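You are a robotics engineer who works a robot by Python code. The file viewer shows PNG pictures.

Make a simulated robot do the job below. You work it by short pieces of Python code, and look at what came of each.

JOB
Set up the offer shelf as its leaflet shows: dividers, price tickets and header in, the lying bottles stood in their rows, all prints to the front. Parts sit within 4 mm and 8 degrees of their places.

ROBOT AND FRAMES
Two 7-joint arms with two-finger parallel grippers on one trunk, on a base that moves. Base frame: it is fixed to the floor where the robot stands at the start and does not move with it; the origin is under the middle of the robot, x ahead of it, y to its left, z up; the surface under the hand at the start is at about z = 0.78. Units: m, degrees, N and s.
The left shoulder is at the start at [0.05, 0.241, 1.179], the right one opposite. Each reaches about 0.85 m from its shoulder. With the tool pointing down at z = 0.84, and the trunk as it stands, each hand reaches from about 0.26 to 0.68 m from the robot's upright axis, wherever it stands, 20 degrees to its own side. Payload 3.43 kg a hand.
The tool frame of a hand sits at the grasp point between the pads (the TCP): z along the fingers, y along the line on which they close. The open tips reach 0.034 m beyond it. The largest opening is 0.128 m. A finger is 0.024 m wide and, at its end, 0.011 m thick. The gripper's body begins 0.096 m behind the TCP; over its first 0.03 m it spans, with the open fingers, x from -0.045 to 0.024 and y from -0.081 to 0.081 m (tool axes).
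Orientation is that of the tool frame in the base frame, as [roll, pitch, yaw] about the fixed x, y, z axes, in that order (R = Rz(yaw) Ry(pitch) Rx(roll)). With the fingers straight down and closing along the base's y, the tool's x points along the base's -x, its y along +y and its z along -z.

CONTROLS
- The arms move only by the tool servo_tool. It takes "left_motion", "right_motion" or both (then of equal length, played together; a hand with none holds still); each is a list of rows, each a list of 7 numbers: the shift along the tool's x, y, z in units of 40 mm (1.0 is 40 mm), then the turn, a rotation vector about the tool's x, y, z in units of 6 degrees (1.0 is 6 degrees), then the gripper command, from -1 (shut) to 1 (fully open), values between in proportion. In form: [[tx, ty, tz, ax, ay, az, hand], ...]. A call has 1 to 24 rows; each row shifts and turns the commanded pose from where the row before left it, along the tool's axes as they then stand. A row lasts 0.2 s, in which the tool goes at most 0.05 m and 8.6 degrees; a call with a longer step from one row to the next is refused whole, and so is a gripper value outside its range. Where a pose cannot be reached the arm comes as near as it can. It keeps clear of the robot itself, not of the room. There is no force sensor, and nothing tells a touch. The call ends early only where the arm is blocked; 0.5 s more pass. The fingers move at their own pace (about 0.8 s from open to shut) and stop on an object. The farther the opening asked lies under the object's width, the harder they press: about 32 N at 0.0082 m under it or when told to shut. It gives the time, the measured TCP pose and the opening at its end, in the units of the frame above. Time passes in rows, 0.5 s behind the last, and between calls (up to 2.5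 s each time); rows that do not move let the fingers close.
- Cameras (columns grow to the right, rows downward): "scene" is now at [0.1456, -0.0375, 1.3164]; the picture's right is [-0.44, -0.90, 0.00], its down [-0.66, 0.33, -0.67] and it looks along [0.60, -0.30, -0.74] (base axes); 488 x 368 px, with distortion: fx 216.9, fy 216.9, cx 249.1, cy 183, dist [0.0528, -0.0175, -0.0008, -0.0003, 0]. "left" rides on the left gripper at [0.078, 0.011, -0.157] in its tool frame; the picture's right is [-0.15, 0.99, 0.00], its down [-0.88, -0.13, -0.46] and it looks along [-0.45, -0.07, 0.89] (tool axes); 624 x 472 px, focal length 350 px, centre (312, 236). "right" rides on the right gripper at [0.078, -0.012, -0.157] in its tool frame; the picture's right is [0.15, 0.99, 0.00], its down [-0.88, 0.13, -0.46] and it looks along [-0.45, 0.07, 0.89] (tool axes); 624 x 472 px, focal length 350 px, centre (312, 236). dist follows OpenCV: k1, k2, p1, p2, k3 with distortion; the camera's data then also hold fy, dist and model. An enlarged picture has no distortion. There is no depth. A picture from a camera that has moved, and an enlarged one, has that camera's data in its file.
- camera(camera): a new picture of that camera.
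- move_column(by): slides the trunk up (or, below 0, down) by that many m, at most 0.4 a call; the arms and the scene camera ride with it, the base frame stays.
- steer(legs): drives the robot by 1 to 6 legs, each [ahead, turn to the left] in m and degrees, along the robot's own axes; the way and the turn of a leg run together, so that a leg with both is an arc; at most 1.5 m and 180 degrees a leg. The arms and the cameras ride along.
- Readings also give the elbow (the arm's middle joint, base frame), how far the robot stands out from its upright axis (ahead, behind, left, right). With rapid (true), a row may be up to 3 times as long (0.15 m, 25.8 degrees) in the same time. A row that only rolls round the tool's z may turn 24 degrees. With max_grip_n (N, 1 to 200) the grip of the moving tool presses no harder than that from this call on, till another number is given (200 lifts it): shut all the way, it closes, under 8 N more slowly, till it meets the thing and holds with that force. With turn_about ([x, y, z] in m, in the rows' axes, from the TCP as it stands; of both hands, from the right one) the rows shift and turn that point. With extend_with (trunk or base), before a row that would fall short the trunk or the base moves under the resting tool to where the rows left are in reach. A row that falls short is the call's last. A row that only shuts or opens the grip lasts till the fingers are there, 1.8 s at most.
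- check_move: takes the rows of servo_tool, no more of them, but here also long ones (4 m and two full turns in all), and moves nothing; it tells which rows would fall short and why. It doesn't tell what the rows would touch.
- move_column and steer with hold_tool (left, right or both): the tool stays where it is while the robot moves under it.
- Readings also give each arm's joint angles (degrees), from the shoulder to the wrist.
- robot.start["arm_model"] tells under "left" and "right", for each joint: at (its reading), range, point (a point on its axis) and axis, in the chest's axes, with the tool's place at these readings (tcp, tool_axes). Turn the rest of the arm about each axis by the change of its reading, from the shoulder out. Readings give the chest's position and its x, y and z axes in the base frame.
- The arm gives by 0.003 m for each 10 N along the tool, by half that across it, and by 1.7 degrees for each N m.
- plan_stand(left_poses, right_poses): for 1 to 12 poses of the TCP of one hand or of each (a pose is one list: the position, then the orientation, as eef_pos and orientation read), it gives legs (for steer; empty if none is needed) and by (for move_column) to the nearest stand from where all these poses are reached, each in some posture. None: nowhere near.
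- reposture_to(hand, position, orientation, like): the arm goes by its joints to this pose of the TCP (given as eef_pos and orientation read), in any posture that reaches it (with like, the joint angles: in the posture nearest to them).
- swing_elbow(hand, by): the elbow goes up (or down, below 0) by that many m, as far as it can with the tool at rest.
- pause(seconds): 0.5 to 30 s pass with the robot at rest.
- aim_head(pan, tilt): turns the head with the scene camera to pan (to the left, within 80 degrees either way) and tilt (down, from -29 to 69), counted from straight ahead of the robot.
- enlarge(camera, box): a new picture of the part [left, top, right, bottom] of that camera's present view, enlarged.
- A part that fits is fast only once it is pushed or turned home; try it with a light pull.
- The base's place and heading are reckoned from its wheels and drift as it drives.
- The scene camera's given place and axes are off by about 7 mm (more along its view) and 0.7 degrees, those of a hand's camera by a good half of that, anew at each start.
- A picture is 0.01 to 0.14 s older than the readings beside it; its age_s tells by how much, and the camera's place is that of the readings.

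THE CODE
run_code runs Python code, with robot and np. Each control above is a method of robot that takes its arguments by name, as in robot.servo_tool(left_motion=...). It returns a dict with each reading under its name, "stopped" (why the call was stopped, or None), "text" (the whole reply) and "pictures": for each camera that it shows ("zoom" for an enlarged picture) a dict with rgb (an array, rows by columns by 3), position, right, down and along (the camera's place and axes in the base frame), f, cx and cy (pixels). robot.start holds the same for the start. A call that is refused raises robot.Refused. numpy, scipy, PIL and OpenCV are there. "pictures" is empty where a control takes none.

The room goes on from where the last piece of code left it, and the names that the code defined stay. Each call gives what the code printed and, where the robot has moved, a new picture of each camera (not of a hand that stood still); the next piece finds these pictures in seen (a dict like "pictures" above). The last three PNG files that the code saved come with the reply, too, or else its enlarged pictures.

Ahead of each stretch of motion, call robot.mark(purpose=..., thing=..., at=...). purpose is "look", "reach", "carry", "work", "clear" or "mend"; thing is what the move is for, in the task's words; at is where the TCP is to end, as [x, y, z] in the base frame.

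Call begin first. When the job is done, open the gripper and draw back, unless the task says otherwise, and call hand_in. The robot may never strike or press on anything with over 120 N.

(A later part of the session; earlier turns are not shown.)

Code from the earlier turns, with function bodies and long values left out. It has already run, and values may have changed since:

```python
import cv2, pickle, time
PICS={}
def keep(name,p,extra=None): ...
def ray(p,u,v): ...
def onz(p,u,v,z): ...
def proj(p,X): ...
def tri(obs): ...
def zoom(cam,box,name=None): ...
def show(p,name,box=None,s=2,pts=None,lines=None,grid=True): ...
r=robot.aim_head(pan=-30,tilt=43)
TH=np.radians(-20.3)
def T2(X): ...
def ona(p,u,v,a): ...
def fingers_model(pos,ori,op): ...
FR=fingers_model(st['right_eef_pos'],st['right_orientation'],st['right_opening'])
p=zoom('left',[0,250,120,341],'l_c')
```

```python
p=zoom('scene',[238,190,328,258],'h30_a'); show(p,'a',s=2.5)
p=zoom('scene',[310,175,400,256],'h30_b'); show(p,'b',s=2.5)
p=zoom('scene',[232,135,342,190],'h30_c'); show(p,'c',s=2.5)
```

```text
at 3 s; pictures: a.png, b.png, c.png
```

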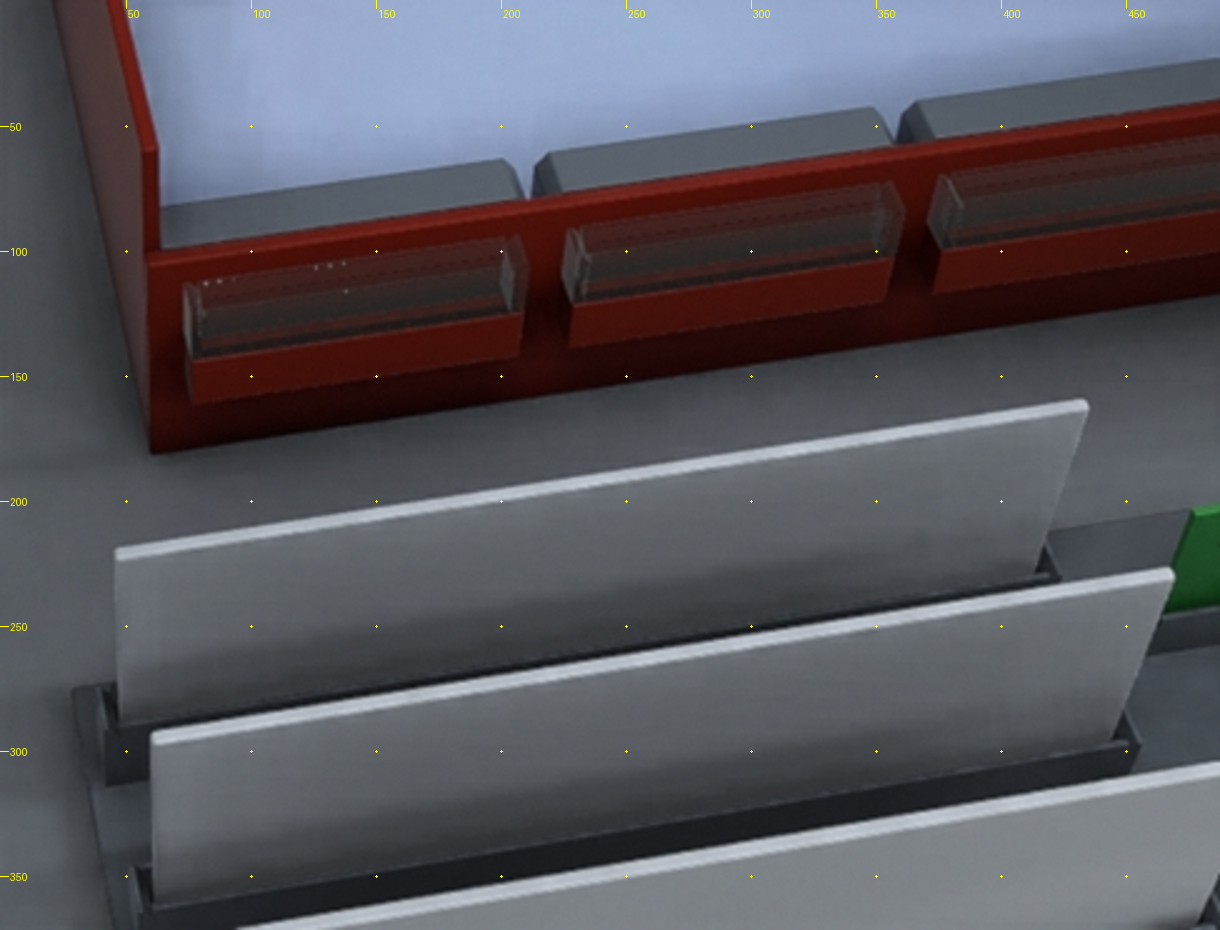

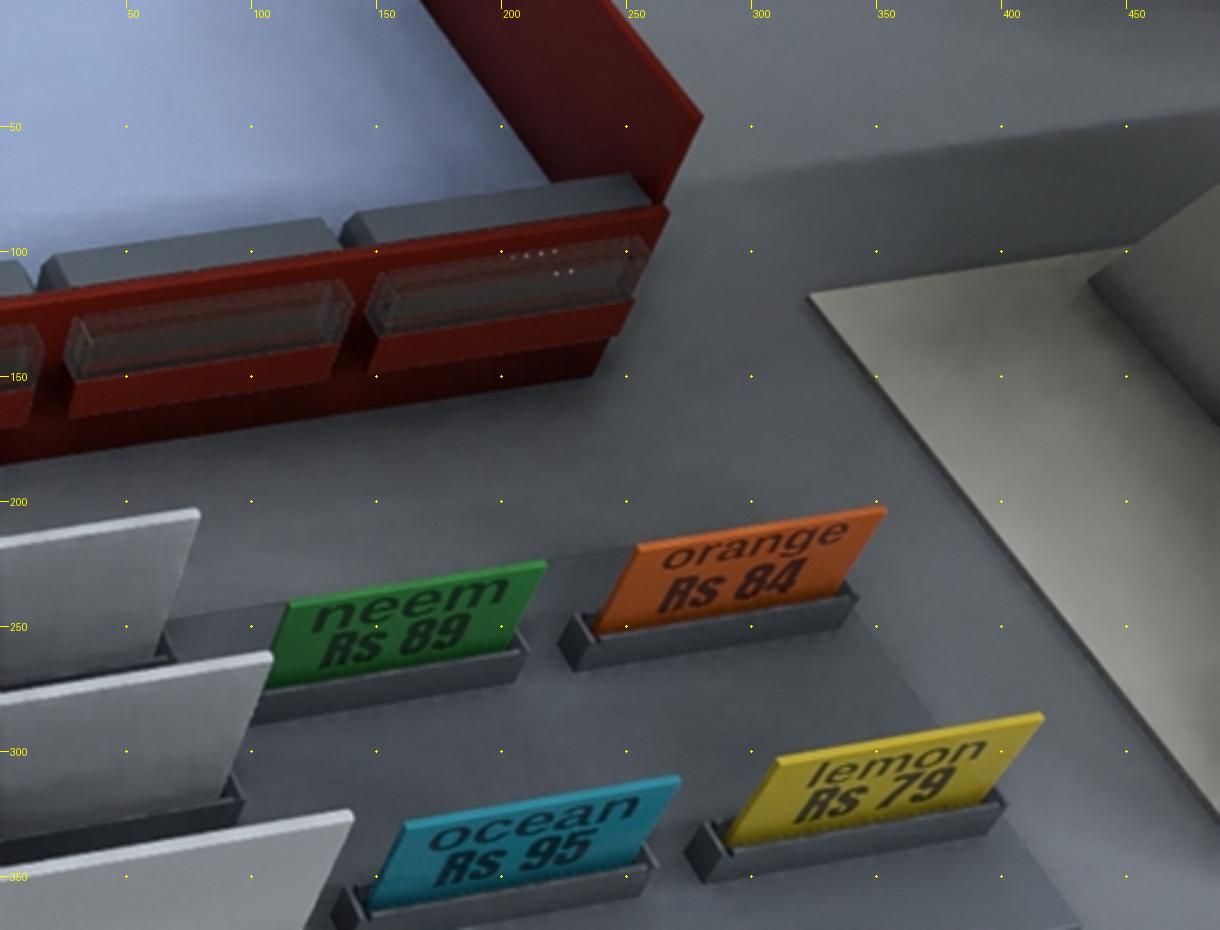

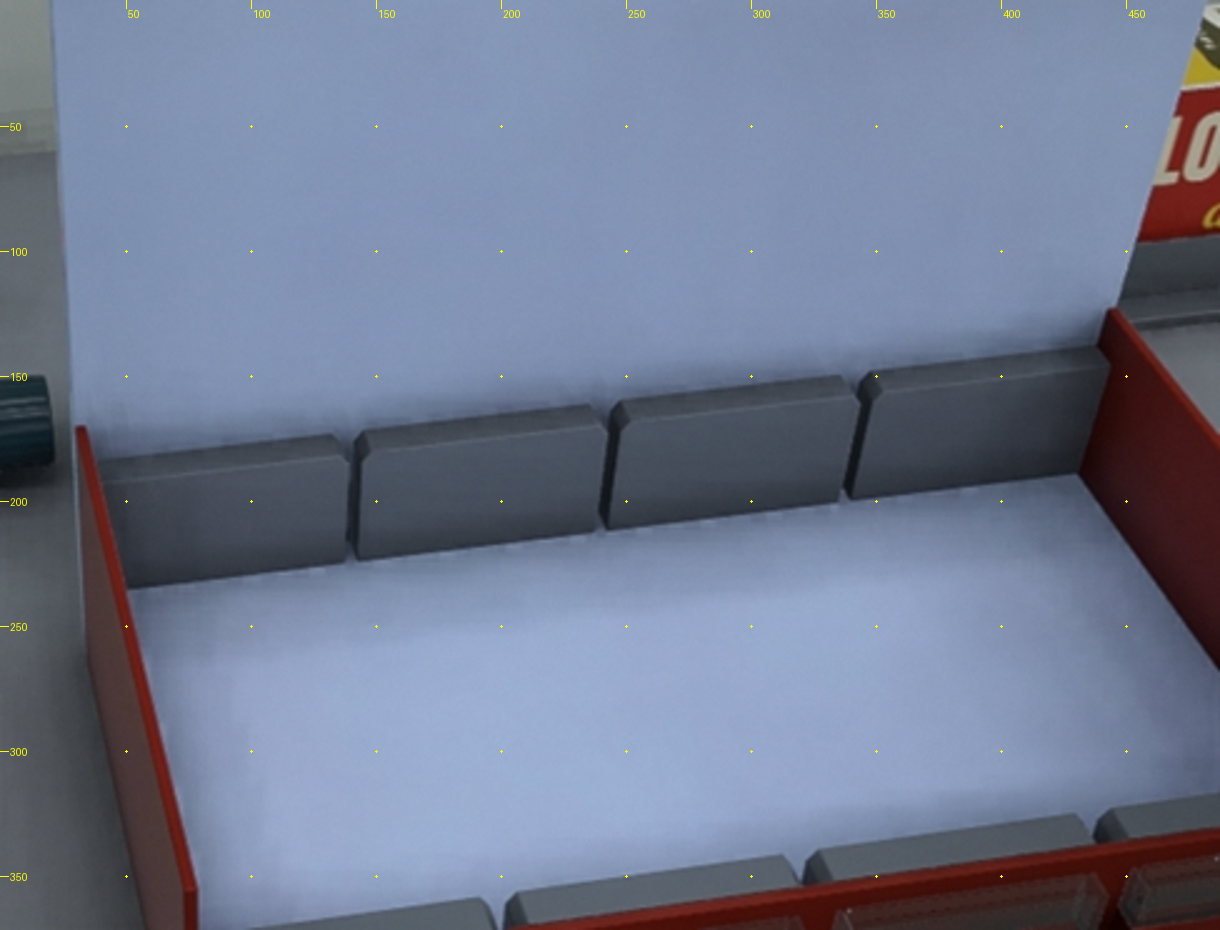

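```python
lib=r'''
import numpy as np, cv2, pickle
from PIL import Image, ImageDraw
from scipy.spatial.transform import Rotation as Rot
from scipy.optimize import least_squares
def Rz(t): c,s=np.cos(t),np.sin(t); return np.array([[c,-s,0],[s,c,0],[0,0,1.]])
def Ry(t): c,s=np.cos(t),np.sin(t); return np.array([[c,0,s],[0,1,0],[-s,0,c]])
def Rx(t): c,s=np.cos(t),np.sin(t); return np.array([[1,0,0],[0,c,-s],[0,s,c]])
def Ex(r): return cv2.Rodrigues(np.array(r,float))[0]
def Lg(R): return Rot.from_matrix(R).as_rotvec()
def addp(n,v,s):
    if n not in PAR: PAR[n]=float(v); PRI[n]=(float(v),s)
def g3(P,n): return np.array([P.get(n+'0',0),P.get(n+'1',0),P.get(n+'2',0)])
def standT(P,k):
    # reported frame -> world
    d=g3(P,'st%d_'%k); c=STC.get(k,np.zeros(3)); R=Rz(d[2])
    return R, c-R@c+np.array([d[0],d[1],0])
def campose(p,P=None):
    P=PAR if P is None else P
    R=np.c_[p['right'],p['down'],p['along']]; c=p['cam']; v='v%s_'%p['view']
    o=np.array(p['position'])+R@(g3(P,c+'_p')+g3(P,v+'p')); R=R@Ex(g3(P,c+'_r')+g3(P,v+'r'))
    Rs,ts=standT(P,p.get('stand',0))
    return Rs@o+ts,Rs@R
def cor(p):
    if isinstance(p,str): p=PICS[p]
    if p.get('corrected'): return p
    o,R=campose(p); q=dict(p); q.update(position=o,right=R[:,0],down=R[:,1],along=R[:,2],corrected=True); return q
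def S2W(x,P=None):
    P=PAR if P is None else P
    return np.array(x)@Rz(P['syaw']).T+np.array([P['sx'],P['sy'],0])
def W2S(x,P=None):
    P=PAR if P is None else P
    return (np.array(x)-np.array([P['sx'],P['sy'],0]))@Rz(P['syaw'])
def spoint(n,P):
    W=P['W'];tw=P['tw']
    T={'FLbot':(0,W,P['zt']),'FRbot':(0,-W,P['zt']),'FLtop':(0,W,P['zf']),'FRtop':(0,-W,P['zf']),
       'SLf':(tw,W,P['zs']),'SRf':(tw,-W,P['zs']),'SLb':(P['uB'],W,P['zs']),'SRb':(P['uB'],-W,P['zs']),
       'BBRend':(P['ub'],-W+tw,P['zfl']),'BBLend':(P['ub'],W-tw,P['zfl']),'FTLend':(P['uf'],W-tw,P['zc2']),'FTRend':(P['uf'],-W+tw,P['zc2']),
       'PLf':(P['uB'],W,P['zP']),'PRf':(P['uB'],-W,P['zP']),'PLb':(P['uB']+P['tP'],W,P['zP']),'PRb':(P['uB']+P['tP'],-W,P['zP'])}
    if n in T: return T[n]
    if len(n)==4 and n[2].isdigit():
        k=int(n[2]); s=1 if n[3]=='L' else -1; vk=(1-k)*P['p']; vj=(1.5-k)*P['p']; t=n[:2]
        if t=='BB': return (P['ub'],vk+s*P['g'],P['zfl'])
        if t=='BT': return (P['uB'],vk+s*P['gc'],P['zc'])
        if t=='BF': return (P['ub'],vk+s*P['gc'],P['zc'])
        if t=='FT': return (P['uf'],vk+s*P['gc'],P['zc2'])
        if t=='PB': return (-P['pd'],vj+s*P['pw'],P['zpb'])
        if t=='PT': return (-P['pd'],vj+s*P['pw'],P['zpt'])
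    return None
def point(n,P=None,pic=None):
    P=PAR if P is None else P
    if n[0]=='@':   # point fixed in a tool: @hand:name
        h,m=n[1:].split(':'); pos,R,op=pic['tool'][h]
        if m[0]=='f':
            sx=1 if m[1]=='+' else -1; sy=1 if m[2]=='+' else -1
            x=np.array([sx*P['fw'],sy*(op/2+P['fo']),P['fz']])
        else: x=g3(P,'T_'+m)
        Rs,ts=standT(P,pic.get('stand',0)); return Rs@(pos+R@x)+ts
    s=spoint(n,P)
    if s is not None: return S2W(s,P)
    if n in BARS_END:
        b,s=BARS_END[n]; L,z=BARS[b]
        return S2W([P[b+'u']+s*P[L]/2*P[b+'t'],P[b+'v']+s*P[L]/2,P[z]],P)
    return g3(P,'X_'+n)
def addview(p,sp=0.0004,sr=0.0008):
    for i in range(3): addp('v%s_p%d'%(p['view'],i),0,sp); addp('v%s_r%d'%(p['view'],i),0,sr)
def obs(pn,s,w=1.0,**kw):
    addview(PICS[pn])
    for n,q in kw.items(): OBS[(pn,n)]=(q[0]/s,q[1]/s,w)
def obsd(pn,s,d,w=1.0): obs(pn,s,w,**d)
def resid(P,keys):
    out=[];cache={};pc={}
    for (pn,n) in keys:
        u,v,w=OBS[(pn,n)];p=PICS[pn];k=(p['cam'],p['view'])
        if k not in cache: cache[k]=campose(p,P)
        o,R=cache[k]
        if n[0]=='@': X=point(n,P,p)
        else:
            if n not in pc: pc[n]=point(n,P)
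            X=pc[n]
        x=(X-o)@R
        out+= [(x[0]/x[2]*p['f']+p['cx']-u)*w,(x[1]/x[2]*p.get('fy',p['f'])+p['cy']-v)*w]
    return np.array(out)
def solve(free=None,keys=None,thr=1.5,rep=True):
    keys=list(OBS) if keys is None else keys
    names=list(PAR) if free is None else [n for n in PAR if any(n.startswith(f) for f in free)]
    m=np.array([PRI[n][0] for n in names]);sg=np.array([PRI[n][1] for n in names]);P=dict(PAR)
    def f(x):
        P.update(zip(names,m+x*sg)); return np.r_[resid(P,keys)/0.7,x]
    r=least_squares(f,(np.array([PAR[n] for n in names])-m)/sg,loss='soft_l1',f_scale=2.5,x_scale='jac',max_nfev=40)
    PAR.update(zip(names,map(float,m+r.x*sg)))
    C=np.linalg.inv(r.jac.T@r.jac); SD.update(zip(names,np.sqrt(np.diag(C))*sg))
    e=resid(PAR,keys).reshape(-1,2)
    if rep:
        print('rms px',np.sqrt((e**2).mean()).round(2),'n',len(keys))
        print([(k,tuple(x.round(1).tolist())) for k,x in zip(keys,e) if np.abs(x).max()>thr])
def pp(*pre):
    print(', '.join('%s=%.4f(%.1f)'%(n,PAR[n],SD.get(n,0)*1000) for n in PAR if any(n==q or (q.endswith('*') and n.startswith(q[:-1])) for q in pre)))
def show(p,name,box=None,s=2,pts=None,lines=None,grid=False,gain=1.0):
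    p=cor(p); im=p['rgb']; H,W=im.shape[:2]
    if gain!=1: im=(255*(im/255.)**(1/gain)).astype(np.uint8)
    if box is None: box=[0,0,W,H]
    x0,y0,x1,y1=box
    I=Image.fromarray(im).crop(box).resize((int((x1-x0)*s),int((y1-y0)*s)),Image.BICUBIC)
    d=ImageDraw.Draw(I); f=lambda q:((q[0]-x0)*s-0.5,(q[1]-y0)*s-0.5)
    if pts is not None and len(pts):
        for q in proj(p,np.array(pts)):
            X,Y=f(q); d.ellipse([X-3,Y-3,X+3,Y+3],outline=(255,0,255))
    if lines is not None:
        for L in lines:
            L=np.array(L)
            if ((L-p['position'])@p['along']).min()<0.02: continue
            if 'dist' in p: L=np.vstack([np.linspace(L[i],L[i+1],8) for i in range(len(L)-1)])
            q=proj(p,L); d.line([f(a) for a in q],fill=(255,0,255),width=1)
    if name: I.save(name+'.png')
    return I
'''
open('lib1.py','w').write(lib)
PAR={};PRI={};SD={};OBS={};STC={};BARS={};BARS_END={}
exec(lib)
def toolstate(r): return {h:(np.array(r[h+'_eef_pos']),Rot.from_euler('xyz',r[h+'_orientation'],degrees=True).as_matrix(),r[h+'_opening']) for h in('left','right')}
for n,p in PICS.items():
    if n.startswith('h62'): p['cam']='scene';p['view']='h62'
    elif n.startswith('h30'): p['cam']='scene';p['view']='h30'
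    elif n=='s_scene': p['cam']='scene';p['view']='h26'
    elif n=='s_left' or n[0]=='l': p['cam']='left';p['view']='l0'
    else: p['cam']='right';p['view']='r0'
    p['stand']=0;p['tool']=toolstate(robot.start)
for c,sp,sr in [('scene',0.006,0.009),('left',0.003,0.005),('right',0.003,0.005)]:
    for i in range(3): addp(c+'_p%d'%i,0,sp);addp(c+'_r%d'%i,0,sr)
for n,v in dict(sx=0.439,sy=-0.4,syaw=TH,W=0.167,tw=0.003,zt=0.78,zf=0.85,zs=0.88,zfl=0.825,zc=0.865,zc2=0.845,ub=0.185,uB=0.195,uf=0.015,p=0.082,g=0.002,gc=0.005,pd=0.008,pw=0.036,zpb=0.81,zpt=0.83,zP=1.07,tP=0.005,DL=0.19,Dz=0.86,TL=0.063,Tz=0.835).items(): addp(n,v,0.05)
addp('fw',0.012,0.0005);addp('fo',0,0.001);addp('fz',0.034,0.0007)
for b,u,v,L,z in [('D1',-0.153,0.1,'DL','Dz'),('D2',-0.113,0.1,'DL','Dz'),('D3',-0.073,0.1,'DL','Dz'),('Tg',-0.083,-0.06,'TL','Tz'),('To',-0.083,-0.14,'TL','Tz'),('Tb',-0.143,-0.06,'TL','Tz'),('Ty',-0.143,-0.14,'TL','Tz')]:
    BARS[b]=(L,z);BARS_END[b+'L']=(b,1);BARS_END[b+'R']=(b,-1);addp(b+'u',u,0.05);addp(b+'v',v,0.05);addp(b+'t',0,0.01)
print(proj(PICS['l_c'],S2W([[0.185,0,0.825],[0.185,0.082,0.825]]))*2)
obs('r_c',2,BBRend=(188,122),BB2R=(504,255),BB2L=(521,262),BB1R=(818,386),BB1L=(834,393),BB0R=(1114,509),BB0L=(1129,516),BT2R=(431,400),BT2L=(476,417),BT1R=(766,532),BF2R=(449,364),BF2L=(491,382),BF1R=(780,498),BF1L=(821,514),SRb=(65,301))
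obs('l_c',2,BB1R=(439,333),BB1L=(464,337),BB0R=(929,409),BB0L=(954,413),BT1R=(251,537),BT1L=(316,547),BT0R=(771,614),BT0L=(834,624),BF1R=(241,482),BF1L=(307,491),BF0R=(764,561),BF0L=(827,570))
obs('r_p1',2,FT2R=(549,626),FT2L=(622,660),FT1R=(1134,904),FRbot=(111,72),PB3R=(146,104),PB3L=(660,358),PT3R=(120,139),PT3L=(648,398),PB2R=(733,397),PB2L=(1217,634),PT2R=(723,437),PT2L=(1218,678))
obs('r_p2',2,FT1L=(66,399),FT0R=(544,628),FT0L=(611,659),FTLend=(1080,881),FLbot=(1058,564),FLtop=(1163,809),PB1R=(154,133),PB1L=(606,357),PT1R=(155,180),PT1L=(616,404),PB0R=(675,389),PB0L=(1096,598),PT0R=(688,441),PT0L=(1118,650))
obs('l_p1',2,FT1R=(77,462),FT1L=(137,473),FT0R=(564,547),FT0L=(623,557),PB1R=(243,272),PB1L=(651,346),PB0R=(716,356),PB0L=(1105,427),PB2L=(184,260),PT1L=(616,375),PT0L=(1081,459),PT2L=(139,289))
obs('h30_a',2.5,FLbot=(151,454),FLtop=(148,265),FT0L=(503,158),FT0R=(549,152),FT1L=(875,107),FT1R=(916,100),PB0L=(192,403),PB0R=(519,356),PB1L=(571,347),PB1R=(887,301),PB2L=(937,293),PT0L=(189,359),PT0R=(524,311),PT1L=(571,304),PT1R=(893,257),SLf=(141,153),D3L=(116,554),D3R=(1087,404),D2L=(152,738),D2R=(1173,572))
obs('h30_b',2.5,FRbot=(592,376),FRtop=(670,210),FT1R=(55,255),FT2L=(322,217),FT2R=(358,211),FTRend=(632,174),PB2L=(70,418),PB2R=(331,379),PB3L=(370,371),PB3R=(620,335),PT3R=(634,301),SRf=(704,117),D1R=(353,814),TgL=(288,602),TgR=(547,562),ToL=(637,547),ToR=(886,509),TbL=(405,824),TbR=(681,778),TyL=(777,761),TyR=(1044,715))
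obs('h30_c',2.5,BB0L=(345,562),BB0R=(358,560),BB1L=(598,532),BB1R=(608,530),BB2L=(839,502),BB2R=(851,499),BBRend=(1079,474),BT0L=(332,434),BT0R=(364,430),BT1L=(592,404),BT1R=(622,401),BT2L=(842,375),BT2R=(871,371),SLb=(75,427),SRb=(1118,308))
obs('h30_low',2.5,D1L=(191,702))
obs('h30_top',2.5,PLf=(75,246),PRf=(868,178),PLb=(75,236),PRb=(863,170))
obs('r_d',2,D1R=(351,171),D1L=(1163,631),D2R=(236,357),D2L=(1033,789),D3R=(128,530))
obs('l_t',2,D1R=(487,217),D2R=(524,506),D3R=(558,773),TgR=(54,548),TgL=(501,633),TbL=(447,232))
obs('l_d',2,D1L=(777,359),D2L=(761,661),D3L=(747,941))
obs('r_t',2,TyR=(236,133),TyL=(603,341),TbR=(731,414),TbL=(1072,604),ToR=(91,478),ToL=(445,664),TgR=(569,733),TgL=(898,903))
obsd('l_f1',2,{'@left:f+-':(727,130),'@left:f--':(815,414)},w=0.3)
obsd('l_f2',2,{'@left:f++':(183,108),'@left:f-+':(180,416)},w=0.3)
obsd('r_f1',2,{'@right:f+-':(930,124),'@right:f--':(928,414)},w=0.3)
obsd('r_f2',2,{'@right:f++':(220,126),'@right:f-+':(140,388)},w=0.3)
obsd('h30_fr',2.5,{'@right:f--':(677,521),'@right:f+-':(793,570)},w=0.3)
t=time.time();solve();print(time.time()-t)
pp(*[n for n in PAR if n[0]!='v'])
```

```text
[[ 914.3584  359.0253]
 [1376.9368  434.8304]]
rms px 20.04 n 158
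[(('r_c', 'BBRend'), (-8.2, -3.8)), (('r_c', 'BB1R'), (5.6, 0.4)), (('r_c', 'BB1L'), (5.5, 0.2)), (('r_c', 'BB0R'), (9.5, 1.8)), (('r_c', 'BB0L'), (9.5, 1.4)), (('r_c', 'BT1R'), (5.3, 3.0)), (('r_c', 'BF2L'), (2.0, -0.1)), (('r_c', 'BF1R'), (9.2, 2.7)), (('r_c', 'BF1L'), (9.0, 2.9)), (('r_c', 'SRb'), (0.1, -6.0)), (('l_c', 'BB1R'), (6.4, 8.3)), (('l_c', 'BB1L'), (7.0, 10.0)), (('l_c', 'BB0R'), (14.1, 40.7)), (('l_c', 'BB0L'), (14.1, 42.2)), (('l_c', 'BT1R'), (-1.1, -4.4)), (('l_c', 'BT0R'), (9.5, 29.6)), (('l_c', 'BT0L'), (10.0, 33.2)), (('l_c', 'BF1R'), (7.9, -7.0)), (('l_c', 'BF1L'), (8.7, -2.3)), (('l_c', 'BF0R'), (18.5, 27.2)), (('l_c', 'BF0L'), (19.2, 31.5)), (('r_p1', 'FRbot'), (0.4, -2.3)), (('r_p1', 'PB3R'), (-2.1, -2.5)), (('r_p1', 'PT3R'), (-0.8, -2.4)), (('r_p1', 'PT2R'), (1.9, -0.8)), (('r_p2', 'FT0L'), (-2.5, -0.7)), (('r_p2', 'FTLend'), (-1.9, 0.7)), (('r_p2', 'FLbot'), (-0.1, 2.1)), (('r_p2', 'PB0R'), (-2.5, 0.3)), (('r_p2', 'PB0L'), (-2.5, 0.6)), (('r_p2', 'PT0R'), (-1.6, -1.0)), (('r_p2', 'PT0L'), (-1.8, 0.8)), (('l_p1', 'FT1R'), (-83.2, -37.0)), (('l_p1', 'FT1L'), (-83.6, -33.2)), (('l_p1', 'FT0R'), (-88.9, -4.3)), (('l_p1', 'FT0L'), (-90.2, -0.5)), (('l_p1', 'PB1R'), (-67.1, -16.1)), (('l_p1', 'PB1L'), (-75.6, 10.9)), (('l_p1', 'PB0R'), (-79.0, 15.4)), (('l_p1', 'PB0L'), (-87.1, 40.9)), (('l_p1', 'PB2L'), (-68.1, -20.0)), (('l_p1', 'PT1L'), (-75.5, 5.5)), (('l_p1', 'PT0L'), (-87.3, 35.4)), (('l_p1', 'PT2L'), (-68.5, -26.8)), (('h30_a', 'FLtop'), (1.7, -1.2)), (('h30_a', 'FT1L'), (-1.9, 0.1)), (('h30_a', 'PB1L'), (-1.5, 0.9)), (('h30_a', 'PB2L'), (-2.2, 0.6)), (('h30_a', 'PT0L'), (0.4, 1.7)), (('h30_a', 'SLf'), (3.9, -12.2)), (('h30_a', 'D3L'), (-1.4, 41.5)), (('h30_a', 'D3R'), (-4.4, -0.6)), (('h30_a', 'D2L'), (-2.8, 6.9)), (('h30_a', 'D2R'), (1.5, -2.0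)), (('h30_b', 'FT2L'), (-2.0, 0.2)), (('h30_b', 'FT2R'), (-2.0, 0.6)), (('h30_b', 'FTRend'), (-3.2, 0.2)), (('h30_b', 'PB2R'), (-2.0, 0.4)), (('h30_b', 'PB3L'), (-2.1, 1.3)), (('h30_b', 'PB3R'), (-1.9, 0.6)), (('h30_b', 'SRf'), (4.9, -9.3)), (('h30_b', 'D1R'), (4.4, -2.4)), (('h30_b', 'TgR'), (-1.7, -0.6)), (('h30_b', 'ToR'), (-2.8, -0.4)), (('h30_b', 'TbL'), (3.0, -1.0)), (('h30_b', 'TbR'), (2.2, -1.6)), (('h30_b', 'TyL'), (2.1, -1.7)), (('h30_b', 'TyR'), (-0.4, -2.1)), (('h30_c', 'BB1R'), (2.4, -0.1)), (('h30_c', 'BB2L'), (4.1, -0.2)), (('h30_c', 'BB2R'), (4.2, 0.4)), (('h30_c', 'BBRend'), (6.1, -0.7)), (('h30_c', 'BT0L'), (0.3, -1.6)), (('h30_c', 'BT1R'), (1.9, -1.5)), (('h30_c', 'BT2L'), (3.2, -1.1)), (('h30_c', 'BT2R'), (3.7, -0.8)), (('h30_c', 'SLb'), (-0.3, 2.4)), (('h30_c', 'SRb'), (1.5, 3.9)), (('h30_low', 'D1L'), (0.6, 4.1)), (('h30_top', 'PLf'), (2.3, -2.2)), (('h30_top', 'PRf'), (1.2, 1.5)), (('h30_top', 'PRb'), (-0.5, 2.2)), (('r_d', 'D1R'), (-3.0, 0.7)), (('r_d', 'D1L'), (0.8, -1.6)), (('r_d', 'D2R'), (-2.6, 1.6)), (('r_d', 'D2L'), (1.2, -2.0)), (('r_d', 'D3R'), (1.5, 4.1)), (('l_t', 'D1R'), (62.2, -1.9)), (('l_t', 'D2R'), (26.9, -16.0)), (('l_t', 'D3R'), (-1.2, -24.1)), (('l_t', 'TgR'), (8.7, -53.5)), (('l_t', 'TgL'), (-0.2, -21.9)), (('l_t', 'TbL'), (51.1, -4.0)), (('l_d', 'D1L'), (-0.1, 90.3)), (('l_d', 'D2L'), (-25.6, 71.8)), (('l_d', 'D3L'), (-29.7, 0.6)), (('r_t', 'TbL'), (-1.2, 3.0)), (('r_t', 'ToR'), (-1.0, -1.6)), (('r_t', 'TgR'), (-1.5, 1.1)), (('r_t', 'TgL'), (-2.2, 3.5)), (('l_f1', '@left:f+-'), (36.0, -25.7)), (('l_f1', '@left:f--'), (25.7, -30.3)), (('l_f2', '@left:f++'), (-19.7, 10.3)), (('l_f2', '@left:f-+'), (-23.0, 1.2)), (('r_f1', '@right:f+-'), (-4.5, 1.2)), (('r_f1', '@right:f--'), (-4.0, 1.3)), (('r_f2', '@right:f++'), (3.1, -1.7)), (('r_f2',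 '@right:f-+'), (2.4, -0.9)), (('h30_fr', '@right:f--'), (-1.7, -1.5)), (('h30_fr', '@right:f+-'), (-0.4, -2.0))]
3.740865707397461
scene_p0=-0.0142(2.8), scene_r0=0.0342(3.9), scene_p1=0.0070(2.2), scene_r1=0.0224(3.0), scene_p2=0.0080(3.4), scene_r2=0.0214(2.3), left_p0=-0.0314(5.3), left_r0=0.1253(4.9), left_p1=0.0427(1.7), left_r1=0.1082(7.2), left_p2=-0.0384(4.2), left_r2=-0.1122(3.1), right_p0=-0.0019(0.9), right_r0=-0.0114(3.0), right_p1=-0.0071(0.9), right_r1=0.0042(2.4), right_p2=-0.0048(2.1), right_r2=0.0122(2.7), sx=0.4381(2.0), sy=-0.3986(0.9), syaw=-0.3667(2.9), W=0.1646(1.7), tw=0.0016(0.4), zt=0.8050(4.3), zf=0.8671(3.6), zs=0.9054(3.5), zfl=0.8546(4.1), zc=0.8962(3.6), zc2=0.8646(3.6), ub=0.1718(1.9), uB=0.1832(2.1), uf=0.0167(0.3), p=0.0818(0.8), g=0.0021(0.2), gc=0.0050(0.1), pd=0.0076(0.3), pw=0.0355(0.4), zpb=0.8294(3.9), zpt=0.8432(3.8), zP=1.0851(2.1), tP=0.0074(1.4), DL=0.1905(1.9), Dz=0.8714(3.4), TL=0.0638(0.7), Tz=0.8445(3.7), fw=0.0119(0.3), fo=0.0013(0.8), fz=0.0349(0.8), D1u=-0.1519(1.6), D1v=0.0920(0.9), D1t=-0.0157(2.6), D2u=-0.1128(1.2), D2v=0.0925(1.0), D2t=-0.0169(3.2), D3u=-0.0831(1.1), D3v=0.0945(1.0), D3t=-0.1149(3.8), Tgu=-0.0820(1.0), Tgv=-0.0583(0.6), Tgt=-0.0022(5.9), Tou=-0.0827(1.0), Tov=-0.1451(1.4), Tot=-0.0033(5.0), Tbu=-0.1406(1.5), Tbv=-0.0586(0.6), Tbt=0.0042(5.4), Tyu=-0.1407(1.5), Tyv=-0.1453(1.4), Tyt=-0.0022(4.5)
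at 3 s; pictures: none, as the robot has not moved
```

```python
for k in [k for k in OBS if k[0]=='l_c']: del OBS[k]
obs('l_c',2,BB2R=(439,333),BB2L=(464,337),BB1R=(929,409),BB1L=(954,413),BT2R=(251,537),BT2L=(316,547),BT1R=(771,614),BT1L=(834,624),BF2R=(241,482),BF2L=(307,491),BF1R=(764,561),BF1L=(827,570))
for n in PAR: PAR[n]=PRI[n][0]
solve()
pp(*[n for n in PAR if n[0]!='v'])
```

```text
rms px 0.54 n 158
[(('r_c', 'BT2L'), (-1.5, -0.2)), (('r_c', 'BF1R'), (2.6, 1.0)), (('r_c', 'BF1L'), (2.0, 1.1)), (('l_p1', 'PB1R'), (2.0, 0.1)), (('l_p1', 'PB0R'), (-1.6, 0.4)), (('h30_a', 'PB2L'), (-2.0, -0.2))]
scene_p0=-0.0036(0.8), scene_r0=-0.0002(1.8), scene_p1=-0.0044(1.0), scene_r1=-0.0102(1.5), scene_p2=-0.0076(1.0), scene_r2=0.0072(1.2), left_p0=-0.0030(0.5), left_r0=-0.0011(1.7), left_p1=-0.0030(0.6), left_r1=0.0017(1.4), left_p2=0.0066(1.2), left_r2=0.0018(1.2), right_p0=-0.0014(0.5), right_r0=0.0010(1.7), right_p1=-0.0038(0.6), right_r1=0.0014(1.4), right_p2=-0.0080(1.1), right_r2=-0.0001(1.2), sx=0.4447(0.7), sy=-0.3996(0.4), syaw=-0.3490(1.1), W=0.1722(0.3), tw=0.0038(0.2), zt=0.7793(1.4), zf=0.8464(1.3), zs=0.8781(1.3), zfl=0.8196(1.4), zc=0.8641(1.3), zc2=0.8473(1.2), ub=0.1899(0.4), uB=0.2016(0.4), uf=0.0152(0.2), p=0.0850(0.1), g=0.0022(0.1), gc=0.0052(0.0), pd=0.0097(0.2), pw=0.0368(0.1), zpb=0.8097(1.2), zpt=0.8243(1.2), zP=1.0690(1.2), tP=0.0067(1.3), DL=0.1942(0.2), Dz=0.8597(1.1), TL=0.0658(0.2), Tz=0.8310(1.1), fw=0.0118(0.1), fo=0.0005(0.3), fz=0.0340(0.7), D1u=-0.1598(0.4), D1v=0.0948(0.2), D1t=-0.0006(1.1), D2u=-0.1197(0.3), D2v=0.0948(0.2), D2t=-0.0013(1.1), D3u=-0.0799(0.3), D3v=0.0948(0.2), D3t=-0.0024(1.4), Tgu=-0.0896(0.3), Tgv=-0.0602(0.1), Tgt=-0.0038(3.3), Tou=-0.0896(0.3), Tov=-0.1499(0.2), Tot=-0.0016(4.3), Tbu=-0.1496(0.3), Tbv=-0.0603(0.2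), Tbt=-0.0018(3.6), Tyu=-0.1496(0.4), Tyv=-0.1499(0.2), Tyt=0.0011(3.8)
at 3 s; pictures: none, as the robot has not moved
```

```python
def Z(pn,x,y,z,s=2): return W2S(onz(cor(pn),x/s,y/s,z))
def TR(*o):
    X,e=tri([(cor(pn),x/s,y/s) for pn,x,y,s in o]); return W2S(X),e
def onu(pn,x,y,u,s=2):
    o,d=ray(cor(pn),x/s,y/s); o=W2S(o); d=d@Rz(PAR['syaw']); return o+d*(u-o[0])/d[0]
def onv(pn,x,y,v,s=2):
    o,d=ray(cor(pn),x/s,y/s); o=W2S(o); d=d@Rz(PAR['syaw']); return o+d*(v-o[1])/d[1]
print('lemon centre',TR(('l_b2',730,421,2),('h30_l',758,348,2.5)))
print('lemon 500',TR(('l_b2',763,298,2),('h30_l',754,403,2.5)))
print('blue 500',TR(('l_b1',599,333,2),('h30_l',451,740,2.5)))
zc=0.807
print('blue1 sides',Z('l_b1',432,170,zc),Z('l_b1',783,200,zc),Z('l_b1',355,590,zc),Z('l_b1',680,630,zc))
print('cap',Z('l_b1',396,830,zc),Z('l_b1',537,843,zc),'bottom',Z('l_b1',620,97,zc))
print('blue2 cap',Z('l_b2',84,746,zc),Z('l_b2',155,750,zc),Z('l_b2',737,770,zc))
print('orange cap',Z('l_b2',1083,464,zc),Z('l_b2',1157,470,zc),'green cap',Z('l_b2',989,696,zc),Z('l_b2',1060,700,zc))
print('orange far',Z('h30_l',970,80,zc,2.5))
print('blue top',Z('h30_l',400,170,zc+.054,2.5),Z('h30_l',313,403,zc+.054,2.5))
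print('right yellow cap',Z('h30_r',393,514,zc,2.5),'orange',Z('h30_r',526,627,zc,2.5),'yellow far cap',Z('h30_r',360,248,zc,2.5),'green cap',Z('h62_r',318,118,zc+.054,1))
print('header bot',Z('h30_r',50,481,0.78,2.5),Z('h30_r',445,444,0.78,2.5), Z('h62_r',285,190,0.78,1))
print('table',Z('h30',17,342,.78,1),Z('h30',115,146,.78,1),Z('h62_r',293,64,.78,1))
print('leaflet',Z('h62',261,189,.78,1),Z('h62',299,215,.78,1),Z('h62',363,168,.78,1),TR(('s_right',87,192,1),('h30_r',835,396,2.5)))
print('robot',W2S([0,0,0]))
for q in [(169,234),(168,172),(800,127),(788,184),(790,120)]: print(onu('h30_top',*q,PAR['uB'],2.5))
p=zoom('scene',[240,78,300,112],None); p.update(cam='scene',view='h30',stand=0);PICS['h30_hl']=p; show(p,'a',s=2)
p=zoom('scene',[300,75,360,109],None); p.update(cam='scene',view='h30',stand=0);PICS['h30_hr']=p; show(p,'b',s=2)
```

```text
lemon centre (array([0.1225, 0.3446, 0.8348]), [0.2, 0.2])
lemon 500 (array([0.0856, 0.347 , 0.8293]), [0.1, 0.1])
blue 500 (array([-0.0896,  0.4714,  0.8276]), [0.2, 0.2])
blue1 sides [-0.1109  0.4315  0.807 ] [-0.1194  0.5067  0.807 ] [-0.0101  0.4392  0.807 ] [-0.0149  0.5153  0.807 ]
cap [0.0509 0.4642 0.807 ] [0.0478 0.4984 0.807 ] bottom [-0.1342  0.4662  0.807 ]
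blue2 cap [0.304  0.1705 0.807 ] [0.3014 0.1918 0.807 ] [0.2743 0.3675 0.807 ]
orange cap [0.1389 0.4463 0.807 ] [0.1368 0.4675 0.807 ] green cap [0.2297 0.4375 0.807 ] [0.227  0.4588 0.807 ]
orange far [0.4153 0.1989 0.807 ]
blue top [0.2973 0.5644 0.861 ] [0.0962 0.563  0.861 ]
right yellow cap [ 0.2319 -0.3783  0.807 ] orange [ 0.1467 -0.3861  0.807 ] yellow far cap [ 0.462  -0.5037  0.807 ] green cap [ 0.291  -0.5031  0.861 ]
header bot [ 0.3212 -0.2623  0.78  ] [ 0.3142 -0.4696  0.78  ] [ 0.3222 -0.4911  0.78  ]
table [-0.2062  0.6945  0.78  ] [0.5314 0.6936 0.78  ] [ 0.5322 -0.6967  0.78  ]
leaflet [ 0.018  -0.2554  0.78  ] [-0.1629 -0.2574  0.78  ] [-0.1783 -0.6659  0.78  ] (array([-0.0256, -0.2502,  1.0424]), [0.0, 0.0])
robot [-0.5545  0.2234  0.    ]
[0.2016 0.134  1.07  ]
[0.2016 0.1341 1.0951]
[ 0.2016 -0.1338  1.0928]
[ 0.2016 -0.1351  1.0689]
[ 0.2016 -0.1284  1.096 ]
at 3 s; pictures: a.png, b.png
```

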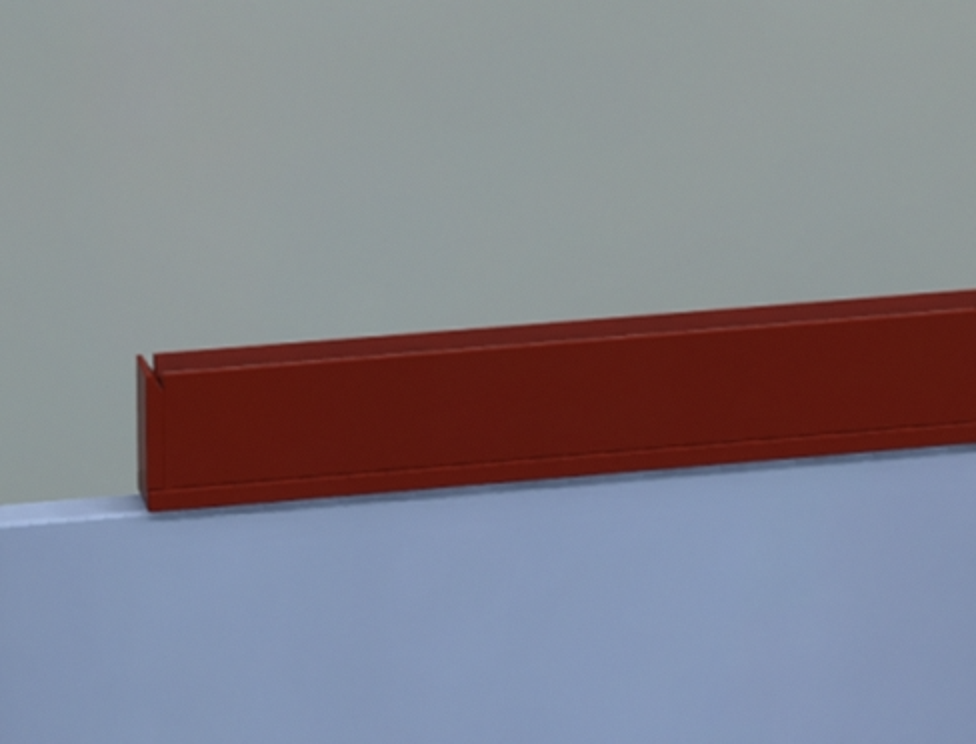

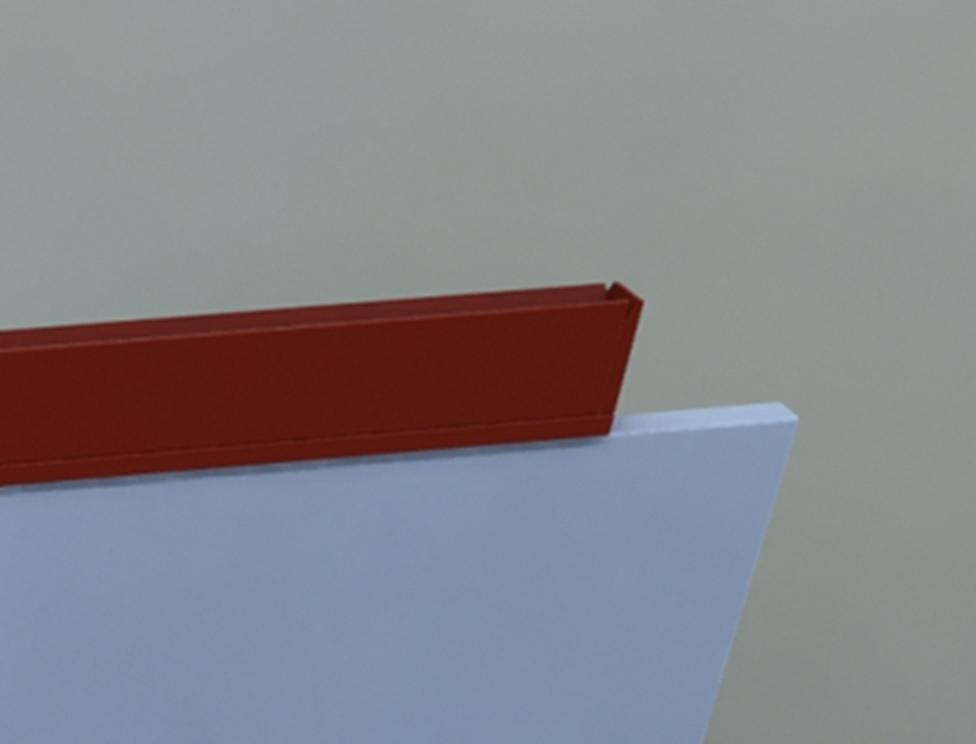

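```python
lib2=r'''
AM=robot.start['arm_model']
AMn={h:dict(at=np.radians(AM[h]['at']),rg=np.radians(AM[h]['range']),pt=np.array(AM[h]['point']),ax=np.array(AM[h]['axis'])/np.linalg.norm(AM[h]['axis'],axis=1)[:,None],tcp=np.array(AM[h]['tcp']),R=Rot.from_matrix(np.array(AM[h]['tool_axes']).T).as_matrix()) for h in AM}
def fk(h,q):
    m=AMn[h];R=np.eye(3);t=np.zeros(3);P=np.zeros((7,3));A=np.zeros((7,3))
    for i in range(7):
        P[i]=R@m['pt'][i]+t;A[i]=R@m['ax'][i]
        Ri=Ex(m['ax'][i]*(q[i]-m['at'][i])); t=t+R@(m['pt'][i]-Ri@m['pt'][i]); R=R@Ri
    return R@m['tcp']+t,R@m['R'],P,A
def ik(h,p,R,q0,it=60,center=0.03):
    m=AMn[h];q=np.array(q0,float);lo,hi=m['rg'].T;lo=lo+0.02;hi=hi-0.02;mid=(lo+hi)/2;hw=(hi-lo)/2
    for k in range(it):
        x,Rc,P,A=fk(h,q); e=np.r_[p-x,0.3*cv2.Rodrigues(R@Rc.T)[0].ravel()]
        if k>2 and np.abs(e).max()<2e-4: break
        J=np.r_[np.cross(A,x-P).T,0.3*A.T]; w=np.ones(7)
        for _ in range(2):
            Jw=J*w; Ji=Jw.T@np.linalg.inv(Jw@Jw.T+2e-4*np.eye(6)); dq=Ji@e
            if k<it*0.6: dq=dq+w*((np.eye(7)-Ji@Jw)@(-center*((q-mid)/hw)**5*3))
            b=((q<=lo+1e-6)&(dq<0))|((q>=hi-1e-6)&(dq>0))
            if not b.any(): break
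            w[b]=0
        dq*=min(1,0.3/(np.abs(dq).max()+1e-9)); q=np.clip(q+dq,lo,hi)
    x,Rc,P,A=fk(h,q)
    return q,np.linalg.norm(p-x)+0.3*np.linalg.norm(Lg(R@Rc.T))
def eul(R): return Rot.from_matrix(R).as_euler('xyz',degrees=True)
R0=np.diag([-1.,1,-1])
def down(yaw): return Rz(np.radians(yaw))@R0     # tool down; yaw 0: camera towards -u
def s2r(p,R=None):
    # shelf frame -> reported frame of the present stand
    Rs,ts=standT(PAR,ST['stand']); x=Rs.T@(S2W(p)-ts)
    return x if R is None else (x,Rs.T@Rz(PAR['syaw'])@R)
def r2s(p,R=None):
    Rs,ts=standT(PAR,ST['stand']); x=W2S(Rs@np.array(p)+ts)
    return x if R is None else (x,Rz(PAR['syaw']).T@Rs@R)
def upd(r):
    ST['r']={k:v for k,v in r.items() if k!='pictures'}; ST['tool']=toolstate(r); ST['view']+=1; LOG.append(ST['r'])
def cur(h): return r2s(*ST['tool'][h][:2])
def cmd(h): return r2s(*ST['cmd'][h])
def sync(h): ST['cmd'][h]=tuple(ST['tool'][h][:2])
def snap(cam,name,box=None):
    if box is None: p=robot.camera(camera=cam)['pictures'][cam]
    else: p=robot.enlarge(camera=cam,box=[int(round(b)) for b in box])['pictures']['zoom']
    p=dict(p); p.update(cam=cam,view='%s%d'%(cam[0].upper(),ST['view']),stand=ST['stand'],tool=ST['tool']); PICS[name]=p; return p
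def look(cam,name,ptsS,mag=None,pad=15):
    full=cor(snap(cam,'_'+cam)); H,W=full['rgb'].shape[:2]
    q=proj(full,S2W(np.atleast_2d(ptsS))); c=(q.min(0)+q.max(0))/2; e=q.max(0)-q.min(0)+2*pad
    w=max(e[0],e[1]*W/H,W/6) if mag is None else W/mag; w=min(w,W); hh=w*H/W
    x0=np.clip(c[0]-w/2,0,W-w);y0=np.clip(c[1]-hh/2,0,H-hh)
    return snap(cam,name,[x0,y0,x0+w,y0+hh])
def gcmd(op): return float(np.clip(op/0.128*2-1,-1,1))
def dense(way,blend=0.03,n=40):
    # way: [(p,R),...]; corners are rounded
    P=[np.array(w[0],float) for w in way];Rs=[w[1] for w in way]
    def lerp(a,b,t): return (a[0]+(b[0]-a[0])*t, Ex(Lg(b[1]@a[1].T)*t)@a[1])
    W=list(zip(P,Rs)); L=[max(np.linalg.norm(P[i+1]-P[i]),np.linalg.norm(Lg(Rs[i+1]@Rs[i].T))*0.33,1e-6) for i in range(len(P)-1)]
    bl=[blend]*len(P) if np.isscalar(blend) else [0]+list(blend)+[0]
    out=[W[0]];last=W[0]
    for i in range(1,len(W)):
        if i<len(W)-1 and bl[i]>0:
            a=lerp(W[i],W[i-1],min(0.5,bl[i]/L[i-1])); b=lerp(W[i],W[i+1],min(0.5,bl[i]/L[i]))
            out+=[lerp(last,a,t) for t in np.linspace(0,1,n)[1:]]
            out+=[lerp(lerp(a,W[i],t),lerp(W[i],b,t),t) for t in np.linspace(0,1,12)[1:]]; last=b
        else:
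            out+=[lerp(last,W[i],t) for t in np.linspace(0,1,n)[1:]]; last=W[i]
    return out
def timed(D,v=0.045,w=8.0,ramp=2.0,rampout=None):
    ds=np.array([max(np.linalg.norm(D[i+1][0]-D[i][0])/v,np.degrees(np.linalg.norm(Lg(D[i+1][1]@D[i][1].T)))/w) for i in range(len(D)-1)])+1e-9
    s=np.r_[0,np.cumsum(ds)];S=s[-1];ro=ramp if rampout is None else rampout
    for N in range(1,400):
        k=np.arange(N)+0.5; vel=np.minimum(1,np.minimum(k/max(ramp,1e-3),(N-k)/max(ro,1e-3)))
        if vel.sum()>=S: break
    sk=np.cumsum(vel)/vel.sum()*S;out=[]
    for x in sk:
        i=min(np.searchsorted(s,x,side='right')-1,len(D)-2);t=np.clip((x-s[i])/ds[i],0,1)
        out.append((D[i][0]+(D[i+1][0]-D[i][0])*t,Ex(Lg(D[i+1][1]@D[i][1].T)*t)@D[i][1]))
    return out
def path(h,way,blend=0.03,start=None,**kw): return timed(dense([start or cmd(h)]+list(way),blend),**kw)
def rows(h,poses,grip):
    p,R=ST['cmd'][h];out=[]
    g=[grip]*len(poses) if np.isscalar(grip) else grip
    for (ps,Rs),gi in zip(poses,g):
        p2,R2=s2r(ps,Rs)
        out.append([*map(float,R.T@(p2-p)/0.04),*map(float,np.degrees(Lg(R.T@R2))/6),float(gi)]);p,R=p2,R2
    return out
def check(h,poses):
    k=np.unique(np.linspace(0,len(poses)-1,min(24,len(poses))).round().astype(int))
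    r=robot.check_move(**{h+'_motion':rows(h,[poses[i] for i in k],ST['grip'][h])}); return r['text']
def status(h):
    p,R=cur(h);pc,Rc=cmd(h)
    print(h,'t=%.1f'%ST['r']['time_s'],'S',p,'err mm',((p-pc)*1000).round(1),'deg',np.degrees(Lg(R@Rc.T)).round(2),'open',ST['tool'][h][2],'q',ST['r'][h+'_joint angles'],'elbow',r2s(ST['r'][h+'_elbow']).round(2),'chest',ST['r']['chest position'])
def run(h,poses,grip=None,other=None,**kw):
    g=ST['grip'][h] if grip is None else grip
    g=[g]*len(poses) if np.isscalar(g) else list(g)
    n=int(np.ceil(len(poses)/24)); idx=np.array_split(np.arange(len(poses)),n)
    for ix in idx:
        a={h+'_motion':rows(h,[poses[i] for i in ix],[g[i] for i in ix])}
        if other is not None:
            oh,op,og=other; og=[og]*len(op) if np.isscalar(og) else og
            a[oh+'_motion']=rows(oh,[op[min(i,len(op)-1)] for i in ix],[og[min(i,len(op)-1)] for i in ix])
        r=robot.servo_tool(**a,**kw); upd(r)
        ST['cmd'][h]=s2r(*poses[ix[-1]]);ST['grip'][h]=g[ix[-1]]
        if other is not None: ST['cmd'][oh]=s2r(*op[min(ix[-1],len(op)-1)]);ST['grip'][oh]=og[min(ix[-1],len(op)-1)]
        if r['stopped']:
            print('STOPPED',r['stopped'],r['text'][:600]); status(h); sync(h); raise RuntimeError('stopped')
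    status(h); return r
def grip(h,g,**kw): return run(h,[cmd(h)],g,**kw)
def mark(purpose,thing,pS): robot.mark(purpose=purpose,thing=thing,at=[round(float(x),4) for x in s2r(pS)])
def chest():
    r=ST['r']; return r2s(np.array(r['chest position']),np.array(r['chest axes']).T)
def simq(h,poses,ch=None,q0=None,every=1):
    c,Rc=chest() if ch is None else ch; q=np.radians(ST['r'][h+'_joint angles']) if q0 is None else q0;out=[]
    for p,R in poses[::every]:
        q,e=ik(h,Rc.T@(p-c),Rc.T@R,q);out.append((q,e))
    return out
'''
open('lib2.py','w').write(lib2); exec(lib2)
ST=dict(stand=0,view=0,cmd={},grip={'left':1.0,'right':1.0});LOG=[]
upd(r if 'left_eef_pos' in r else robot.start); sync('left');sync('right')
status('right');status('left')
print(fk('right',np.radians(ST['r']['right_joint angles']))[0])
def ps(h,poses):
    a=[[*map(float,s2r(p)),*map(float,eul(s2r(p,R)[1]))] for p,R in poses]
    r=robot.plan_stand(**{h+'_poses':a}); return r
for h,p,yaw in [('right',[0.33,-0.36,0.87],-90),('right',[0.207,0,1.19],-90),('right',[0.462,-0.49,0.83],90),('left',[0.415,0.21,0.83],90),('left',[0.5,0.0,0.83],90)]:
    r=ps(h,[(np.array(p),down(yaw))]); print(h,p,r['text'])
```

```text
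right t=2.8 S [-0.14   -0.0828  1.1747] err mm [0. 0. 0.] deg [0. 0. 0.] open 0.1282 q [22.1, 113.7, 7.5, 110.5, 123.2, -108.8, 23.0] elbow [-0.36 -0.26  1.3 ] chest [0.0008, -0.0018, 1.1788]
left t=2.8 S [-0.204   0.3505  1.2138] err mm [0. 0. 0.] deg [0. 0. 0.] open 0.1281 q [125.8, 10.3, -84.2, 82.2, 124.3, -105.2, 78.5] elbow [-0.37  0.59  1.36] chest [0.0008, -0.0018, 1.1788]
[ 0.2854 -0.4297 -0.0037]
right [0.33, -0.36, 0.87] legs: [[0.0, 82.9], [-0.6047, 0.0], [0.0, -22.9]]
by: 0.0
right [0.207, 0, 1.19] legs: [[0.0, -63.4], [0.1677, 0.0], [0.0, 93.4]]
by: 0.0
right [0.462, -0.49, 0.83] legs: None
by: None
left [0.415, 0.21, 0.83] legs: None
by: None
left [0.5, 0.0, 0.83] legs: None
by: None
at 3 s; pictures: scene
```

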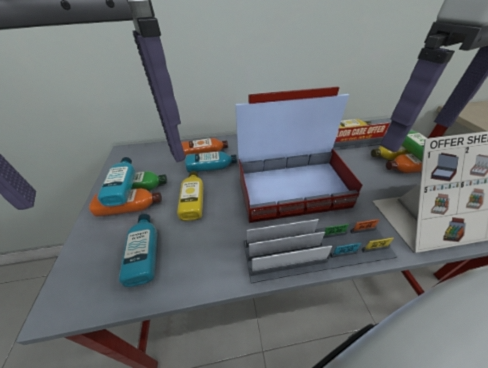

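```python
def base_now():
    x,y,hd=ST['r']['robot x, y, heading']; p,R=r2s([x,y,0],Rz(np.radians(hd))); return p[0],p[1],np.degrees(np.arctan2(R[1,0],R[0,0]))
def after(legs,st=None):
    u,v,hd=base_now() if st is None else st; hd=np.radians(hd)
    for d,t in legs:
        t=np.radians(t)
        if abs(t)<1e-6: u+=d*np.cos(hd);v+=d*np.sin(hd)
        else: u+=d/t*(np.sin(hd+t)-np.sin(hd));v-=d/t*(np.cos(hd+t)-np.cos(hd))
        hd+=t
    return round(u,3),round(v,3),round(np.degrees(hd),1)
print(base_now())
for h,p,tilt,az in [('right',[0.462,-0.49,0.83],25,0),('right',[0.462,-0.49,0.83],45,0),('right',[0.462,-0.49,0.83],60,0),('left',[0.415,0.21,0.83],25,0),('left',[0.415,0.21,0.83],45,0),('left',[0.35,0.21,0.83],0,0),('left',[0.38,0.3,0.83],0,0),('left',[0.33,0.21,0.83],0,0),('left',[0.3,0.21,0.83],0,0),('right',[0.36,-0.36,0.83],0,0),('right',[0.38,-0.3,0.83],0,0),('right',[0.40,-0.3,0.83],0,0),('left',[0.45,0.0,0.83],30,0),('left',[0.45,0.35,0.83],0,0),('left',[0.287,0.564,0.87],0,0)]:
    R=Rz(np.radians(az))@Ry(-np.radians(tilt))@down(90 if h=='left' else -90)
    r=ps(h,[(np.array(p),R)]); print(h,p,tilt,R[:,2].round(2),r['legs'] and after(r['legs']),r['by'])
```

```text
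(np.float64(-0.5564374295784879), np.float64(0.22069737549562196), np.float64(20.096709372589547))
right [0.462, -0.49, 0.83] 25 [ 0.42  0.   -0.91] (np.float64(-0.394), np.float64(-0.439), np.float64(80.1)) -0.2
right [0.462, -0.49, 0.83] 45 [ 0.71  0.   -0.71] (np.float64(-0.42), np.float64(-0.369), np.float64(50.1)) -0.2
right [0.462, -0.49, 0.83] 60 [ 0.87  0.   -0.5 ] (np.float64(-0.446), np.float64(-0.298), np.float64(50.1)) -0.2
left [0.415, 0.21, 0.83] 25 [ 0.42  0.   -0.91] (np.float64(-0.416), np.float64(0.272), np.float64(-69.9)) -0.2
left [0.415, 0.21, 0.83] 45 [ 0.71  0.   -0.71] (np.float64(-0.434), np.float64(0.106), np.float64(-39.9)) -0.2
left [0.35, 0.21, 0.83] 0 [ 0.  0. -1.] (np.float64(-0.416), np.float64(0.272), np.float64(-69.9)) -0.2
left [0.38, 0.3, 0.83] 0 [ 0.  0. -1.] (np.float64(-0.416), np.float64(0.272), np.float64(-69.9)) -0.2
left [0.33, 0.21, 0.83] 0 [ 0.  0. -1.] (np.float64(-0.416), np.float64(0.272), np.float64(-69.9)) -0.2
left [0.3, 0.21, 0.83] 0 [ 0.  0. -1.] (np.float64(-0.416), np.float64(0.272), np.float64(-69.9)) -0.2
right [0.36, -0.36, 0.83] 0 [ 0.  0. -1.] (np.float64(-0.394), np.float64(-0.439), np.float64(80.1)) -0.2
right [0.38, -0.3, 0.83] 0 [ 0.  0. -1.] (np.float64(-0.402), np.float64(-0.202), np.float64(80.1)) -0.2
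right [0.4, -0.3, 0.83] 0 [ 0.  0. -1.] (np.float64(-0.402), np.float64(-0.202), np.float64(80.1)) -0.2
left [0.45, 0.0, 0.83] 30 [ 0.5   0.   -0.87] (np.float64(-0.409), np.float64(0.035), np.float64(-69.9)) -0.2
left [0.45, 0.35, 0.83] 0 [ 0.  0. -1.] None None
left [0.287, 0.564, 0.87] 0 [ 0.  0. -1.] (np.float64(-0.441), np.float64(0.343), np.float64(-39.9)) 0.0
at 3 s; pictures: scene
```

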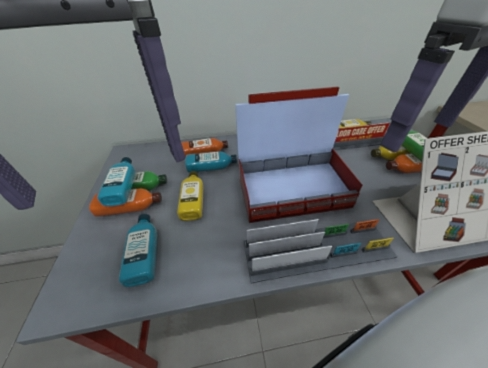

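```python
A=np.array
way=[(A([-0.08,0.095,0.93]),down(-90)),(A([-0.08,0.095,0.862]),down(-90)),(A([-0.08,0.095,0.96]),down(-90)),(A([0.09,0.085,0.97]),down(0)),(A([0.103,0.085,0.90]),down(0)),(A([0.103,0.085,0.97]),down(0)),(A([-0.16,0.095,0.862]),down(-90)),(A([0.103,-0.085,0.9]),down(0)),(A([-0.15,-0.15,0.85]),down(-90)),(A([-0.004,0.1275,0.88]),down(-90)),(A([-0.004,-0.1275,0.88]),down(-90))]
st=cmd('right');q=None
for w in way:
    P=path('right',[w],start=st); o=simq('right',P,q0=q); q=o[-1][0]; st=w
    print(w[0],len(P),np.degrees(q).round(0),round(max(e for _,e in o),4))
print(robot.check_move(right_motion=rows('right',way,0))['text'])
```

```text
[-0.08   0.095  0.93 ] 16 [-41. 139.  23. 117. 114. -52. 156.] 0.0002
[-0.08   0.095  0.862] 4 [-53. 139.  24. 115. 104. -44. 162.] 0.0002
[-0.08   0.095  0.96 ] 5 [-39. 134.  28. 117. 114. -59. 156.] 0.0002
[0.09  0.085 0.97 ] 14 [-63. 141.  45.  71. 119. -74.  39.] 0.0002
[0.103 0.085 0.9  ] 4 [-65. 146.  32.  70. 129. -60.  34.] 0.0137
[0.103 0.085 0.97 ] 4 [-62. 144.  40.  66. 125. -72.  35.] 0.0093
[-0.16   0.095  0.862] 14 [-45. 146.  14. 129. 102. -34. 171.] 0.0204
[ 0.103 -0.085  0.9  ] 14 [-64. 128.  32.  65. 123. -66.  17.] 0.0118
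[-0.15 -0.15  0.85] 14 [  3. 118. -47. 122.  97. -41. 126.] 0.0002
[-0.004   0.1275  0.88  ] 9 [-61. 143.  35.  96. 114. -54. 149.] 0.0003
[-0.004  -0.1275  0.88  ] 8 [-37. 109.  11.  94. 105. -63. 118.] 0.0001
right hand would fall short: row 5, 7 (row 5: joint 1, 2 at its end (1 is at the shoulder); short by 0.006 m and 0.0 degrees; another posture of the arm reaches the last pose; with extend_with the robot looks for a place from which the rows are in reach)
at 3 s; pictures: scene
```

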